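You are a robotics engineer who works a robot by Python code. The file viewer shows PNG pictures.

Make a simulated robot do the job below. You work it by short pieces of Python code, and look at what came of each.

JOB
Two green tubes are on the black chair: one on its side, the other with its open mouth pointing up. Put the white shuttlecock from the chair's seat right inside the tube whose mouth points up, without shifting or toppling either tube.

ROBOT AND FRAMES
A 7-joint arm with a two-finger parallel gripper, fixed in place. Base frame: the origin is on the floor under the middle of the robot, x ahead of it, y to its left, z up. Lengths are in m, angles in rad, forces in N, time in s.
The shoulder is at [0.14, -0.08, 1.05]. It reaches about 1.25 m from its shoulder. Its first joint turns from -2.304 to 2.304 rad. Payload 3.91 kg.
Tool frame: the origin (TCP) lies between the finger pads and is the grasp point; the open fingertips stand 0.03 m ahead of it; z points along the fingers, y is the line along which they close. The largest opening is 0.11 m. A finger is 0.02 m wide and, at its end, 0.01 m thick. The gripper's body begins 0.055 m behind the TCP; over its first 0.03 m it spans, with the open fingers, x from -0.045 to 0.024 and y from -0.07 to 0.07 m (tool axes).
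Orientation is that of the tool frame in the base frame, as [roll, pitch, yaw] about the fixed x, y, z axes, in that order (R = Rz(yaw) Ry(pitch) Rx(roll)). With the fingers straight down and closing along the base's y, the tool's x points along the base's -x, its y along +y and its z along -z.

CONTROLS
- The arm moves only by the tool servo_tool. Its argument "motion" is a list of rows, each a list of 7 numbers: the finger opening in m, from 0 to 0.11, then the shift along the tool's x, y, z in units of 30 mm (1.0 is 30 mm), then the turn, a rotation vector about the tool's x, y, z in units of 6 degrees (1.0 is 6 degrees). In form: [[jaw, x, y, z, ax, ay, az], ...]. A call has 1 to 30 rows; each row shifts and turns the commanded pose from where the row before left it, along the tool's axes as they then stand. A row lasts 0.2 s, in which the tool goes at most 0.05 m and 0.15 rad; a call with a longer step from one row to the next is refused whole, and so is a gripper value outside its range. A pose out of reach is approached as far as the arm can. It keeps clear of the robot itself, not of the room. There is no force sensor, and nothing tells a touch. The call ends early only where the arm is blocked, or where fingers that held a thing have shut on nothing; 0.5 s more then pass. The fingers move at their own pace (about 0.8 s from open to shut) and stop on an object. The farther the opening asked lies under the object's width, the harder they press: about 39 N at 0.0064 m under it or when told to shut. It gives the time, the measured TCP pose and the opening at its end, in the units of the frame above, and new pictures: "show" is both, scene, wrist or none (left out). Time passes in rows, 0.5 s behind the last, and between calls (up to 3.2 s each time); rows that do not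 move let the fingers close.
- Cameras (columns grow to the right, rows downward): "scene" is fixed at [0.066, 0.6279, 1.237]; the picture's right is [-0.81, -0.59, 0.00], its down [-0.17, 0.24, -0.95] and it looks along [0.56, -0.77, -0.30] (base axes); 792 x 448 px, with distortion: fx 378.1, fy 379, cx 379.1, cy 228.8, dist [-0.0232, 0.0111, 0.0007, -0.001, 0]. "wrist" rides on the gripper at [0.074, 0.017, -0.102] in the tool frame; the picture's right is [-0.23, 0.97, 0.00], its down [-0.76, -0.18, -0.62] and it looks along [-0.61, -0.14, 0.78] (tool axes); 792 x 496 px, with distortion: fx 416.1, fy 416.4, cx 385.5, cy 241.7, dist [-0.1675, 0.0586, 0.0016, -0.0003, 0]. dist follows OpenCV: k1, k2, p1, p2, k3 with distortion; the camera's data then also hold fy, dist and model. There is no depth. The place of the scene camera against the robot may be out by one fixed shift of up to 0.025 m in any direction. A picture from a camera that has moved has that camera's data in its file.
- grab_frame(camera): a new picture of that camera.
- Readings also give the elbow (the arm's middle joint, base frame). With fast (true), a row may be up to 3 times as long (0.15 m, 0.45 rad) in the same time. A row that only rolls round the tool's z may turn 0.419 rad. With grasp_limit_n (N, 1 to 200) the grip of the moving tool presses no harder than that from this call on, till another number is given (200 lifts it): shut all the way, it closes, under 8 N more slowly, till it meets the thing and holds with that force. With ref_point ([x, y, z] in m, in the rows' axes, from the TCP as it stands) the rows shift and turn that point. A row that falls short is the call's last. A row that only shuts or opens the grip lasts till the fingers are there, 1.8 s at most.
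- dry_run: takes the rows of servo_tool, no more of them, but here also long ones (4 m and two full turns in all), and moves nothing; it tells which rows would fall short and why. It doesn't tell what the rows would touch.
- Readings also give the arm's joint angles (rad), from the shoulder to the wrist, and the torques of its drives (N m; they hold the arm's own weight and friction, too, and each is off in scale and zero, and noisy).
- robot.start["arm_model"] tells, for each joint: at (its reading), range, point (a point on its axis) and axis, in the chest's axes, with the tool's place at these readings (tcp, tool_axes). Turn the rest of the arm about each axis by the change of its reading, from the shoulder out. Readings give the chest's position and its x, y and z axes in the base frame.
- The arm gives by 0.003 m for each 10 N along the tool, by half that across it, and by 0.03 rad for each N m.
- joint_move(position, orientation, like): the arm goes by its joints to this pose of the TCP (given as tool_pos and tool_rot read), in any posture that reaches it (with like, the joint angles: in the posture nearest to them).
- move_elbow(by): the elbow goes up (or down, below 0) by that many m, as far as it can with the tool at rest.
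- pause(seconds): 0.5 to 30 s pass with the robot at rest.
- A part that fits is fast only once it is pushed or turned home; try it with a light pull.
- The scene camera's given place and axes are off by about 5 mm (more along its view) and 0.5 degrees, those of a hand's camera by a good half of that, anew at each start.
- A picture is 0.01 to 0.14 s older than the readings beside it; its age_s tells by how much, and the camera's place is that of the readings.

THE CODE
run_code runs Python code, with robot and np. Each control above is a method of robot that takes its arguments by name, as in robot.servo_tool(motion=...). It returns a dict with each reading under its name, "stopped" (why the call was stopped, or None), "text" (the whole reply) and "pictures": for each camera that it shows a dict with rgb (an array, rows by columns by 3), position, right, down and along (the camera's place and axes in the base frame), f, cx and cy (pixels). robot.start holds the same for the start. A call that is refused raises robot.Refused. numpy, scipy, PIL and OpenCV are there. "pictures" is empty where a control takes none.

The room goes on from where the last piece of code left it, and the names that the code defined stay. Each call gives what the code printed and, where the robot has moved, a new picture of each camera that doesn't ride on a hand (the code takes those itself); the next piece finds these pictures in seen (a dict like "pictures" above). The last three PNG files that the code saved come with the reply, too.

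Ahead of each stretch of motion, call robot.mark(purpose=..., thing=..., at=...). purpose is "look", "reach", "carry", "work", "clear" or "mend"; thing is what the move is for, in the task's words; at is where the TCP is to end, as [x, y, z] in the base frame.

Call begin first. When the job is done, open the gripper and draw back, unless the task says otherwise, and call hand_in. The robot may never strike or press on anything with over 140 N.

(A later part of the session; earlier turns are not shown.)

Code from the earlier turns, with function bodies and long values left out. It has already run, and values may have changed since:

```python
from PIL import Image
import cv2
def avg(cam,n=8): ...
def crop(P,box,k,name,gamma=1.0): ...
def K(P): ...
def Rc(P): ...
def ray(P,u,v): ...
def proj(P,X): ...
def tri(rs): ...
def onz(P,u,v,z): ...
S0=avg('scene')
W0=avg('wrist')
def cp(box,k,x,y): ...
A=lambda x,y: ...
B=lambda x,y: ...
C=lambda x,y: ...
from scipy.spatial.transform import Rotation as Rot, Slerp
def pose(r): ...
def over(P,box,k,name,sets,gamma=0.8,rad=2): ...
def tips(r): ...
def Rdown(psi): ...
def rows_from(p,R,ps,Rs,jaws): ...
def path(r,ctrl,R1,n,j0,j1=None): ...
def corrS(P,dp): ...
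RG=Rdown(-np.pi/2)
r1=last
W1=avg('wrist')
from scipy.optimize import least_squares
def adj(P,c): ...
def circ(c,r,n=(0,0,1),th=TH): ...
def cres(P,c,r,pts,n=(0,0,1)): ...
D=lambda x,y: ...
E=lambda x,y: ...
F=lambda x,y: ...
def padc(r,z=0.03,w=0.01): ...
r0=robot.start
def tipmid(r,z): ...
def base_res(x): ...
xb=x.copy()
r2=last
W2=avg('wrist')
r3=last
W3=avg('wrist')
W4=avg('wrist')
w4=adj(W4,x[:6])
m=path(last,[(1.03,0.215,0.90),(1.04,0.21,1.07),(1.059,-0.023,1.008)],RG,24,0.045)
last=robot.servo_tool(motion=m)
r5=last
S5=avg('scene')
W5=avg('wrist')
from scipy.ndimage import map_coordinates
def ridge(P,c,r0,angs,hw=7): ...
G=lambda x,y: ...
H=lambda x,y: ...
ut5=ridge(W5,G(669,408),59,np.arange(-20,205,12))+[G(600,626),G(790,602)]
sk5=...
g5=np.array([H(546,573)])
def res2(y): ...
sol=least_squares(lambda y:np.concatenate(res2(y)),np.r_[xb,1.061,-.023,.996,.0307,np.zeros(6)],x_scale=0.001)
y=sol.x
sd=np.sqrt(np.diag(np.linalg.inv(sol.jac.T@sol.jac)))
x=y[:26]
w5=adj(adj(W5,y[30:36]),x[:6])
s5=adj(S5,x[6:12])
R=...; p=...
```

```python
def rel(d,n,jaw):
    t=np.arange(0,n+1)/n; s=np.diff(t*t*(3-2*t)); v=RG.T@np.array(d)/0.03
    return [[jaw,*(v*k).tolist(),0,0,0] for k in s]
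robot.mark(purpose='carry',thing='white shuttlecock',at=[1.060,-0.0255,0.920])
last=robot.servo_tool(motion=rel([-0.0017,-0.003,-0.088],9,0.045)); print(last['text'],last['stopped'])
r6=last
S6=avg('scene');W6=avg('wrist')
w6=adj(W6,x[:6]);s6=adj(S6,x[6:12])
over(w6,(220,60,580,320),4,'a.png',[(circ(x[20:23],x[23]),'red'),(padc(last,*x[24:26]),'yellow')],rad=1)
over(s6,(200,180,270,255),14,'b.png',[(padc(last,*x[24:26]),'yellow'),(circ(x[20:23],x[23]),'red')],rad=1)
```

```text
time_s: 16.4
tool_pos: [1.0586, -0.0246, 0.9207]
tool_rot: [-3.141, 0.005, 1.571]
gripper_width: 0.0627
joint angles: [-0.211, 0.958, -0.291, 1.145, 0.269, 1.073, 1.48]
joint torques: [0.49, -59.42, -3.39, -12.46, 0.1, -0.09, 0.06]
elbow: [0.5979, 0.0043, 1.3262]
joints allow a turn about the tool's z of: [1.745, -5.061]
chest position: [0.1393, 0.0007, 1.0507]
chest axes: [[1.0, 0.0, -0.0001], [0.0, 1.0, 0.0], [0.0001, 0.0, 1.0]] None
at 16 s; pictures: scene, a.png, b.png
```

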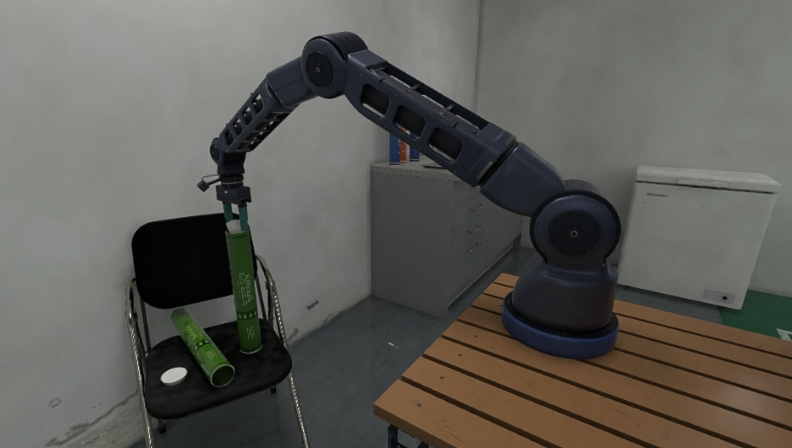

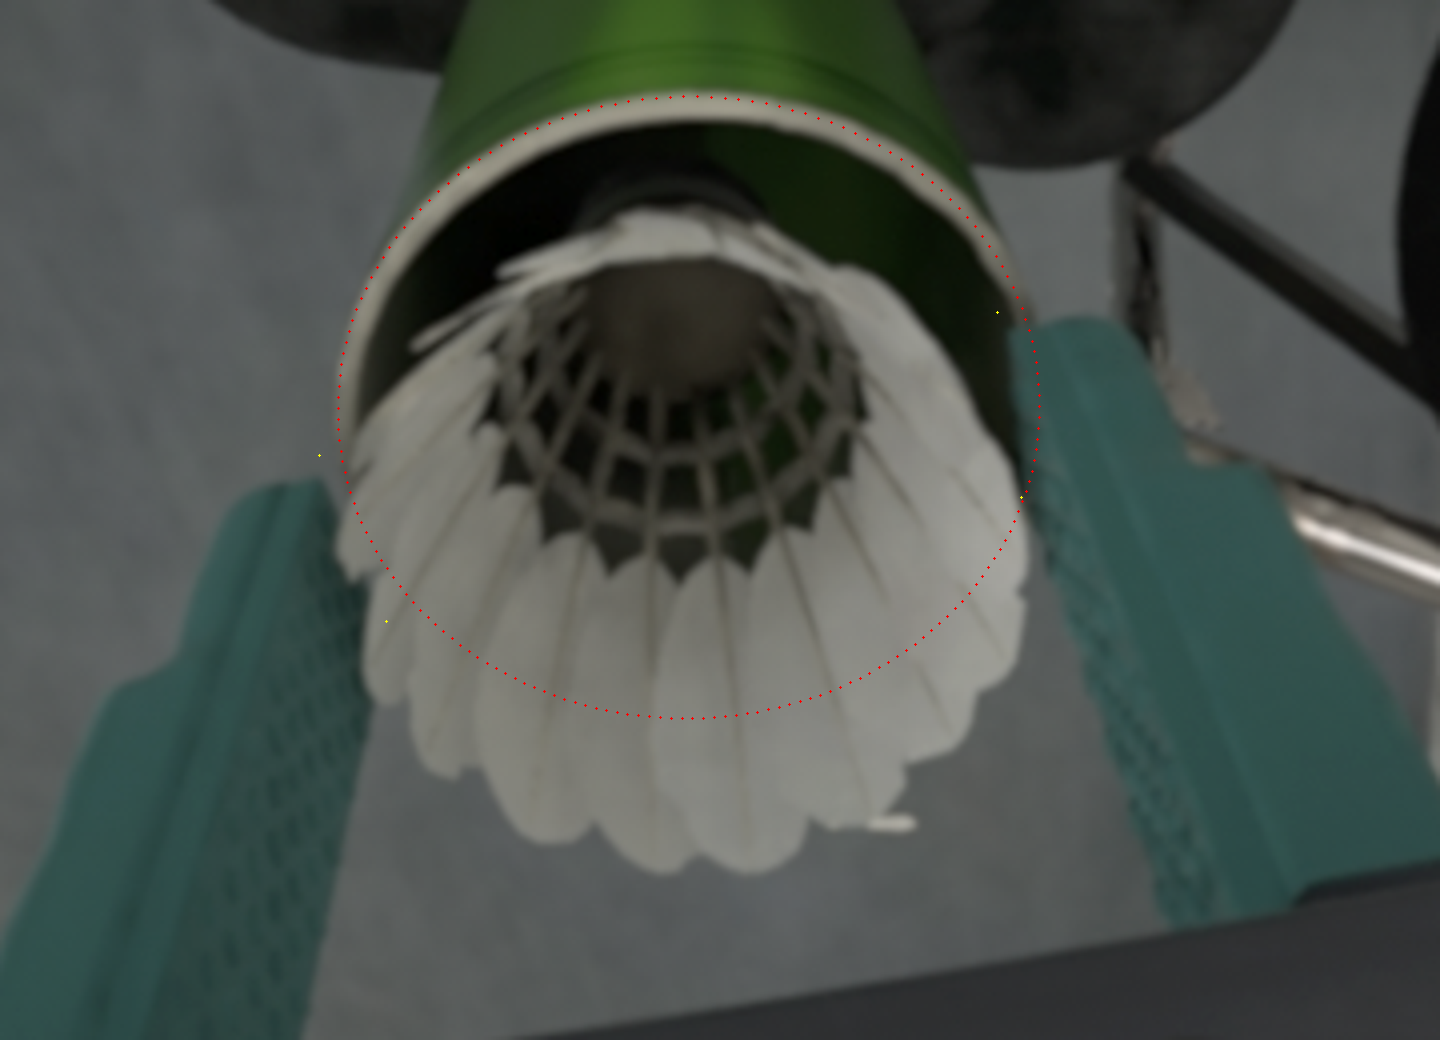

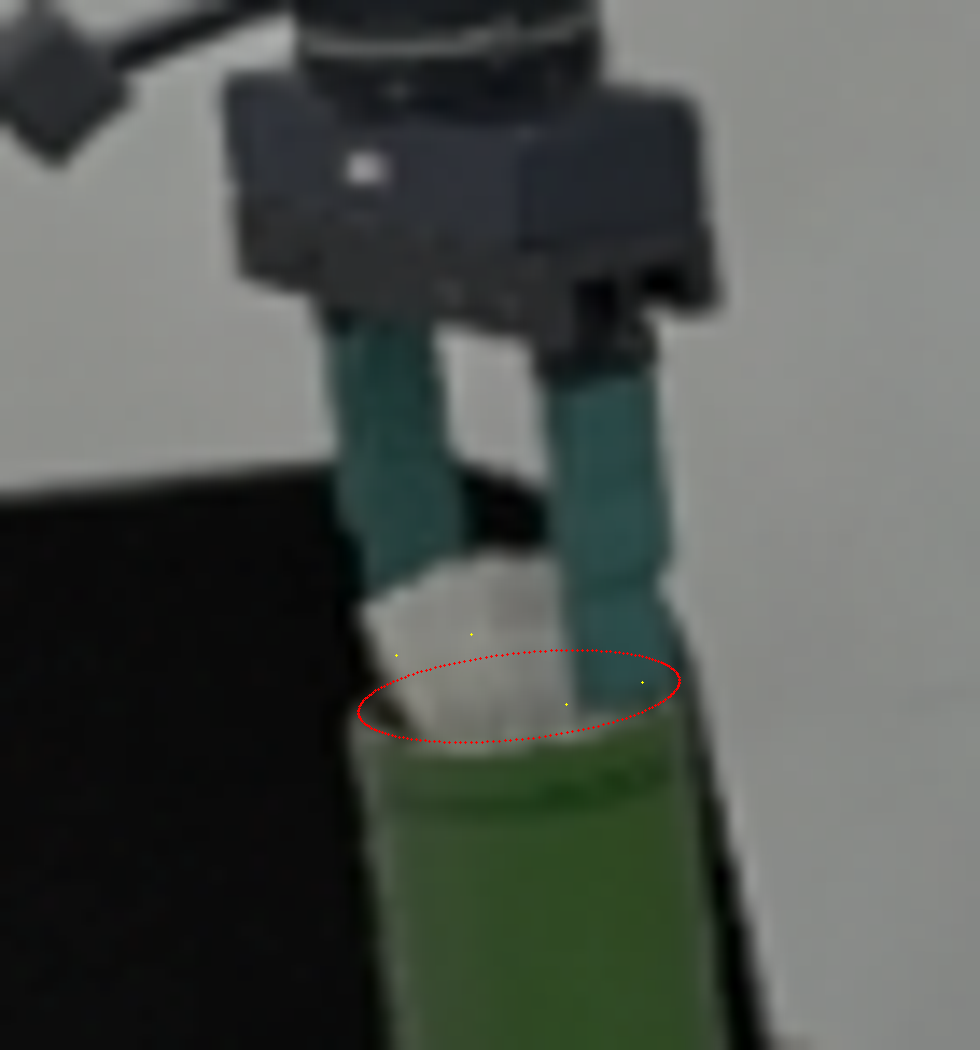

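```python
robot.mark(purpose='clear',thing='white shuttlecock',at=[1.060,-0.0255,0.920])
last=robot.servo_tool(motion=[[0.082,0,0,0,0,0,0]]); print(last['text'],last['stopped'])
S7=avg('scene');W7=avg('wrist')
w7=adj(W7,x[:6]);s7=adj(S7,x[6:12])
over(w7,(220,20,580,320),4,'a.png',[(circ(x[20:23],x[23]),'red')],gamma=.6,rad=1)
over(s7,(200,180,270,255),14,'b.png',[],rad=1)
```

```text
time_s: 17.2
tool_pos: [1.0582, -0.0256, 0.9194]
tool_rot: [-3.139, -0.001, 1.572]
gripper_width: 0.082
joint angles: [-0.208, 0.962, -0.29, 1.14, 0.271, 1.079, 1.478]
joint torques: [0.07, -59.99, -4.05, -12.32, -0.07, -0.05, 0.09]
elbow: [0.5991, 0.0049, 1.323]
joints allow a turn about the tool's z of: [1.745, -5.061]
chest position: [0.1393, 0.0007, 1.0507]
chest axes: [[1.0, 0.0, -0.0001], [0.0, 1.0, 0.0], [0.0001, 0.0, 1.0]] None
at 18 s; pictures: scene, a.png, b.png
```

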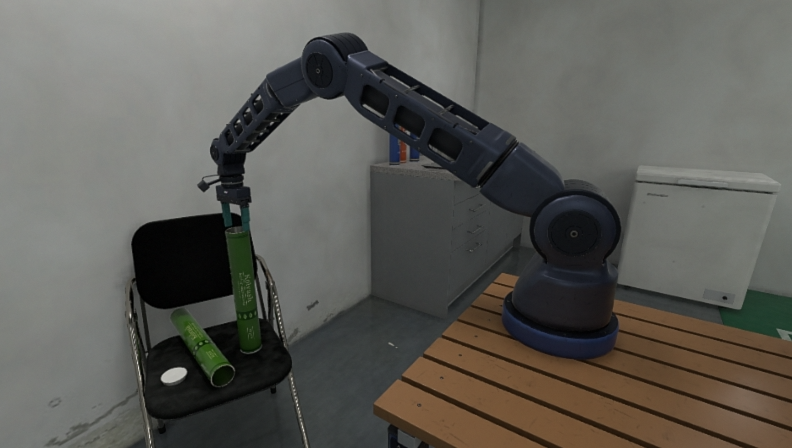

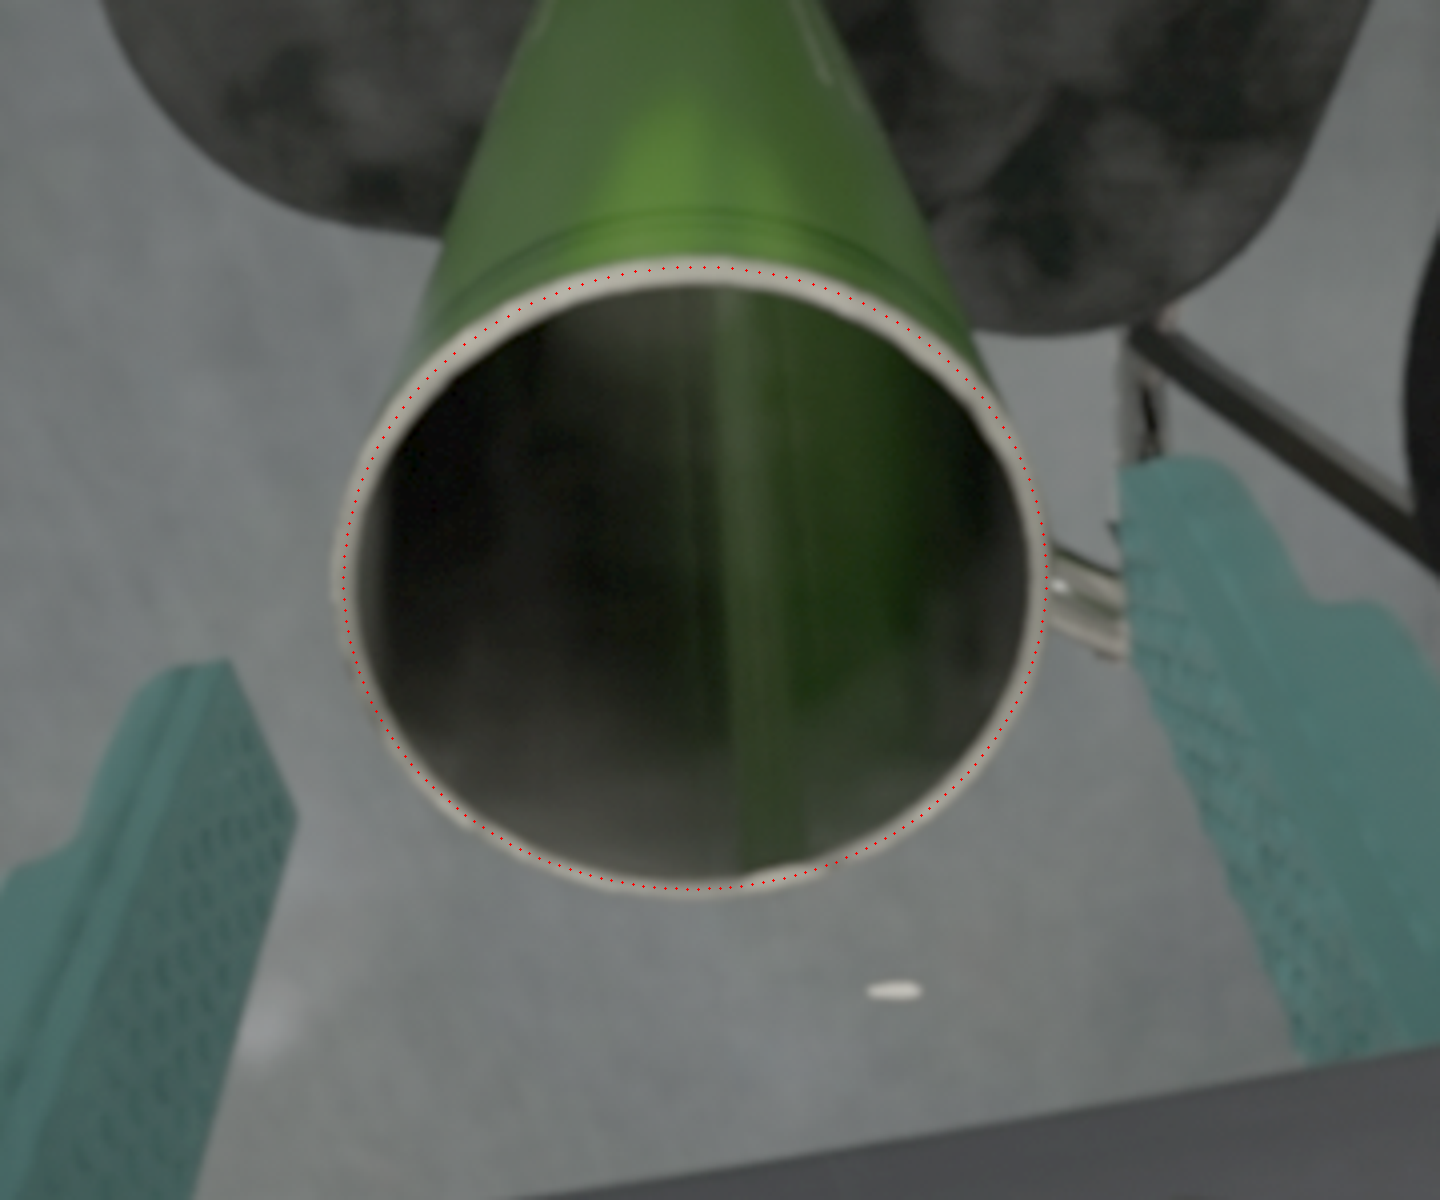

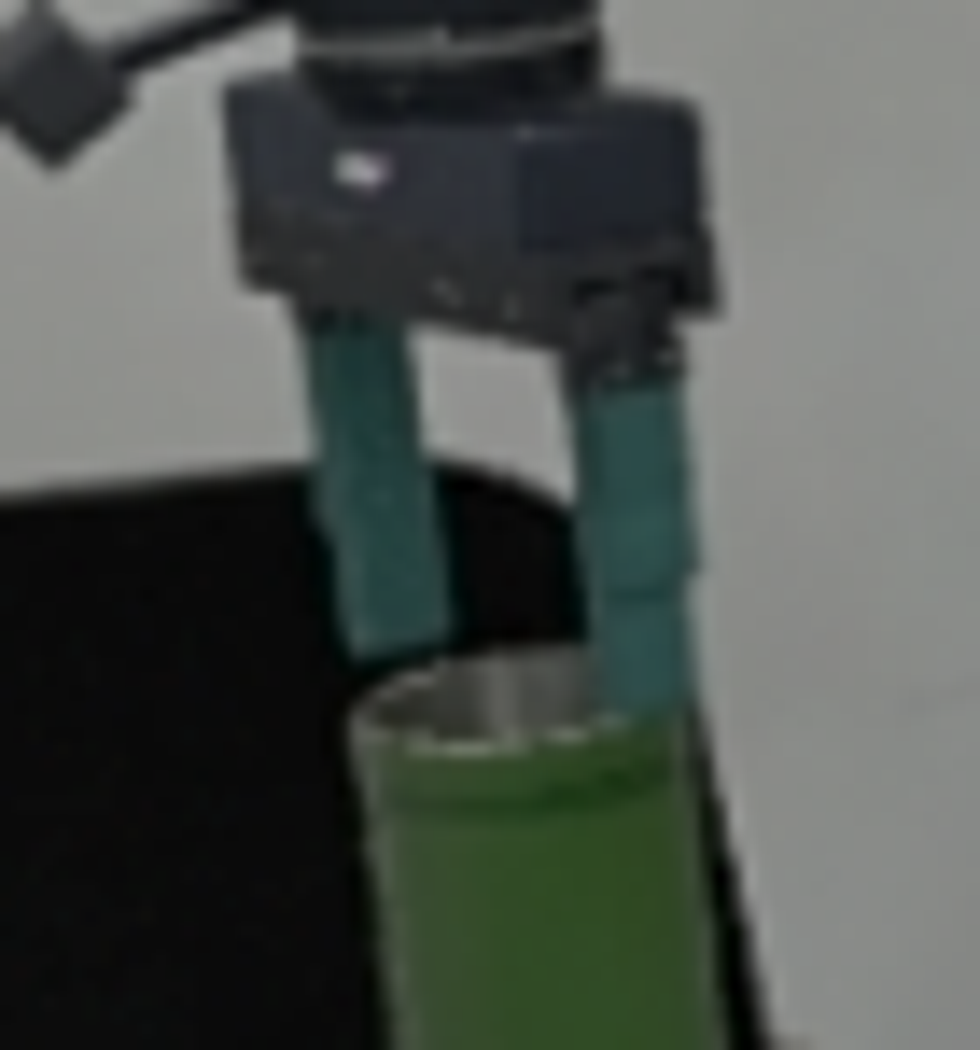

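```python
robot.mark(purpose='clear',thing='upright green tube',at=[0.99,-0.025,1.08])
last=robot.servo_tool(motion=path(last,[(1.059,-0.0255,1.03),(0.99,-0.025,1.08)],RG,9,0.082,0.10)); print(last['text'],last['stopped'])
S8=avg('scene')
a=S0['rgb'][200:448,110:320];b=S8['rgb'][200:448,110:320]
d=np.clip(np.abs(a.astype(int)-b.astype(int))*4,0,255).astype(np.uint8)
Image.fromarray(np.hstack([a,b,d])).resize((1890,744),Image.BICUBIC).save('a.png')
for n,(u0,v0,u1,v1) in {'up top':(220,222,256,260),'up base':(234,305,266,358),'lying':(205,350,240,392)}.items():
    g=lambda P:cv2.cvtColor(P['rgb'][v0:v1,u0:u1],cv2.COLOR_RGB2GRAY).astype(np.float32)
    print(n,cv2.findTransformECC(g(S0),g(S8),np.eye(2,3,dtype=np.float32),cv2.MOTION_TRANSLATION)[1][:,2])
```

```text
time_s: 20.2
tool_pos: [0.9918, -0.0253, 1.0811]
tool_rot: [3.141, 0.003, 1.572]
gripper_width: 0.1008
joint angles: [-0.258, 0.705, -0.325, 1.288, 0.223, 1.185, 1.491]
joint torques: [0.88, -52.6, -3.59, -13.63, 0.23, -0.09, 0.01]
elbow: [0.5146, 0.0036, 1.4343]
joints allow a turn about the tool's z of: [1.745, -5.061]
chest position: [0.1393, 0.0007, 1.0507]
chest axes: [[1.0, 0.0, -0.0001], [0.0, 1.0, 0.0], [0.0001, 0.0, 1.0]] None
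up top [-0.0614  0.0211]
up base [0.025  0.0122]
lying [-0.03    0.0508]
at 20 s; pictures: scene, a.png
```

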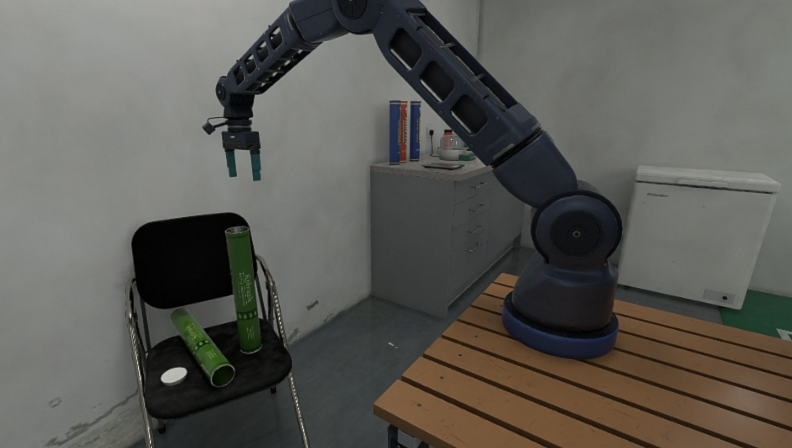

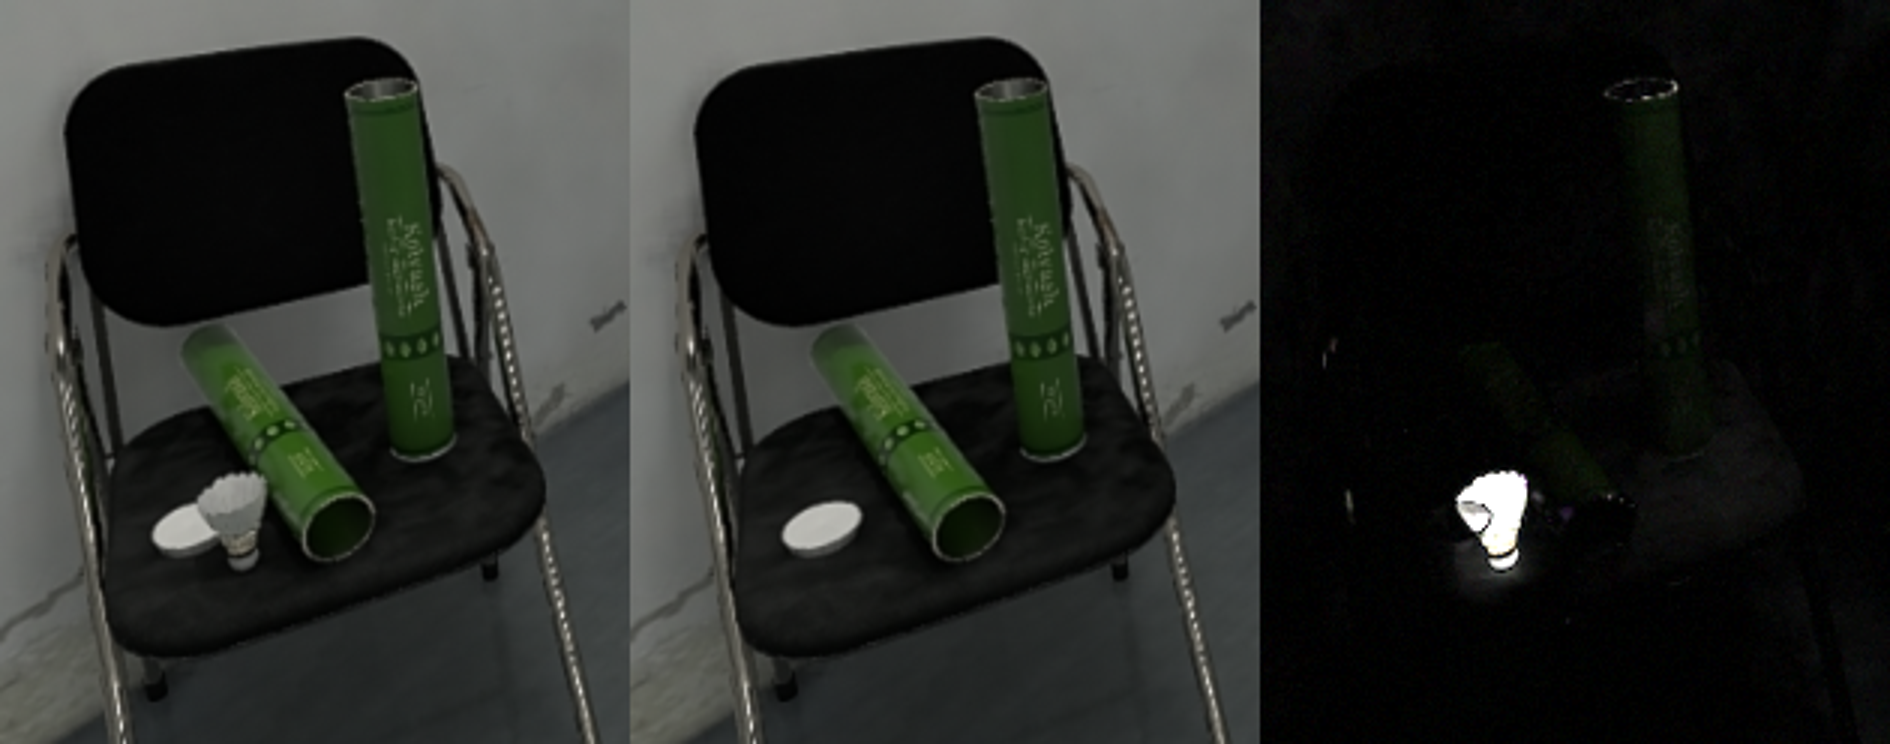

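Request:
hand_in()

```text
Handed in.
```

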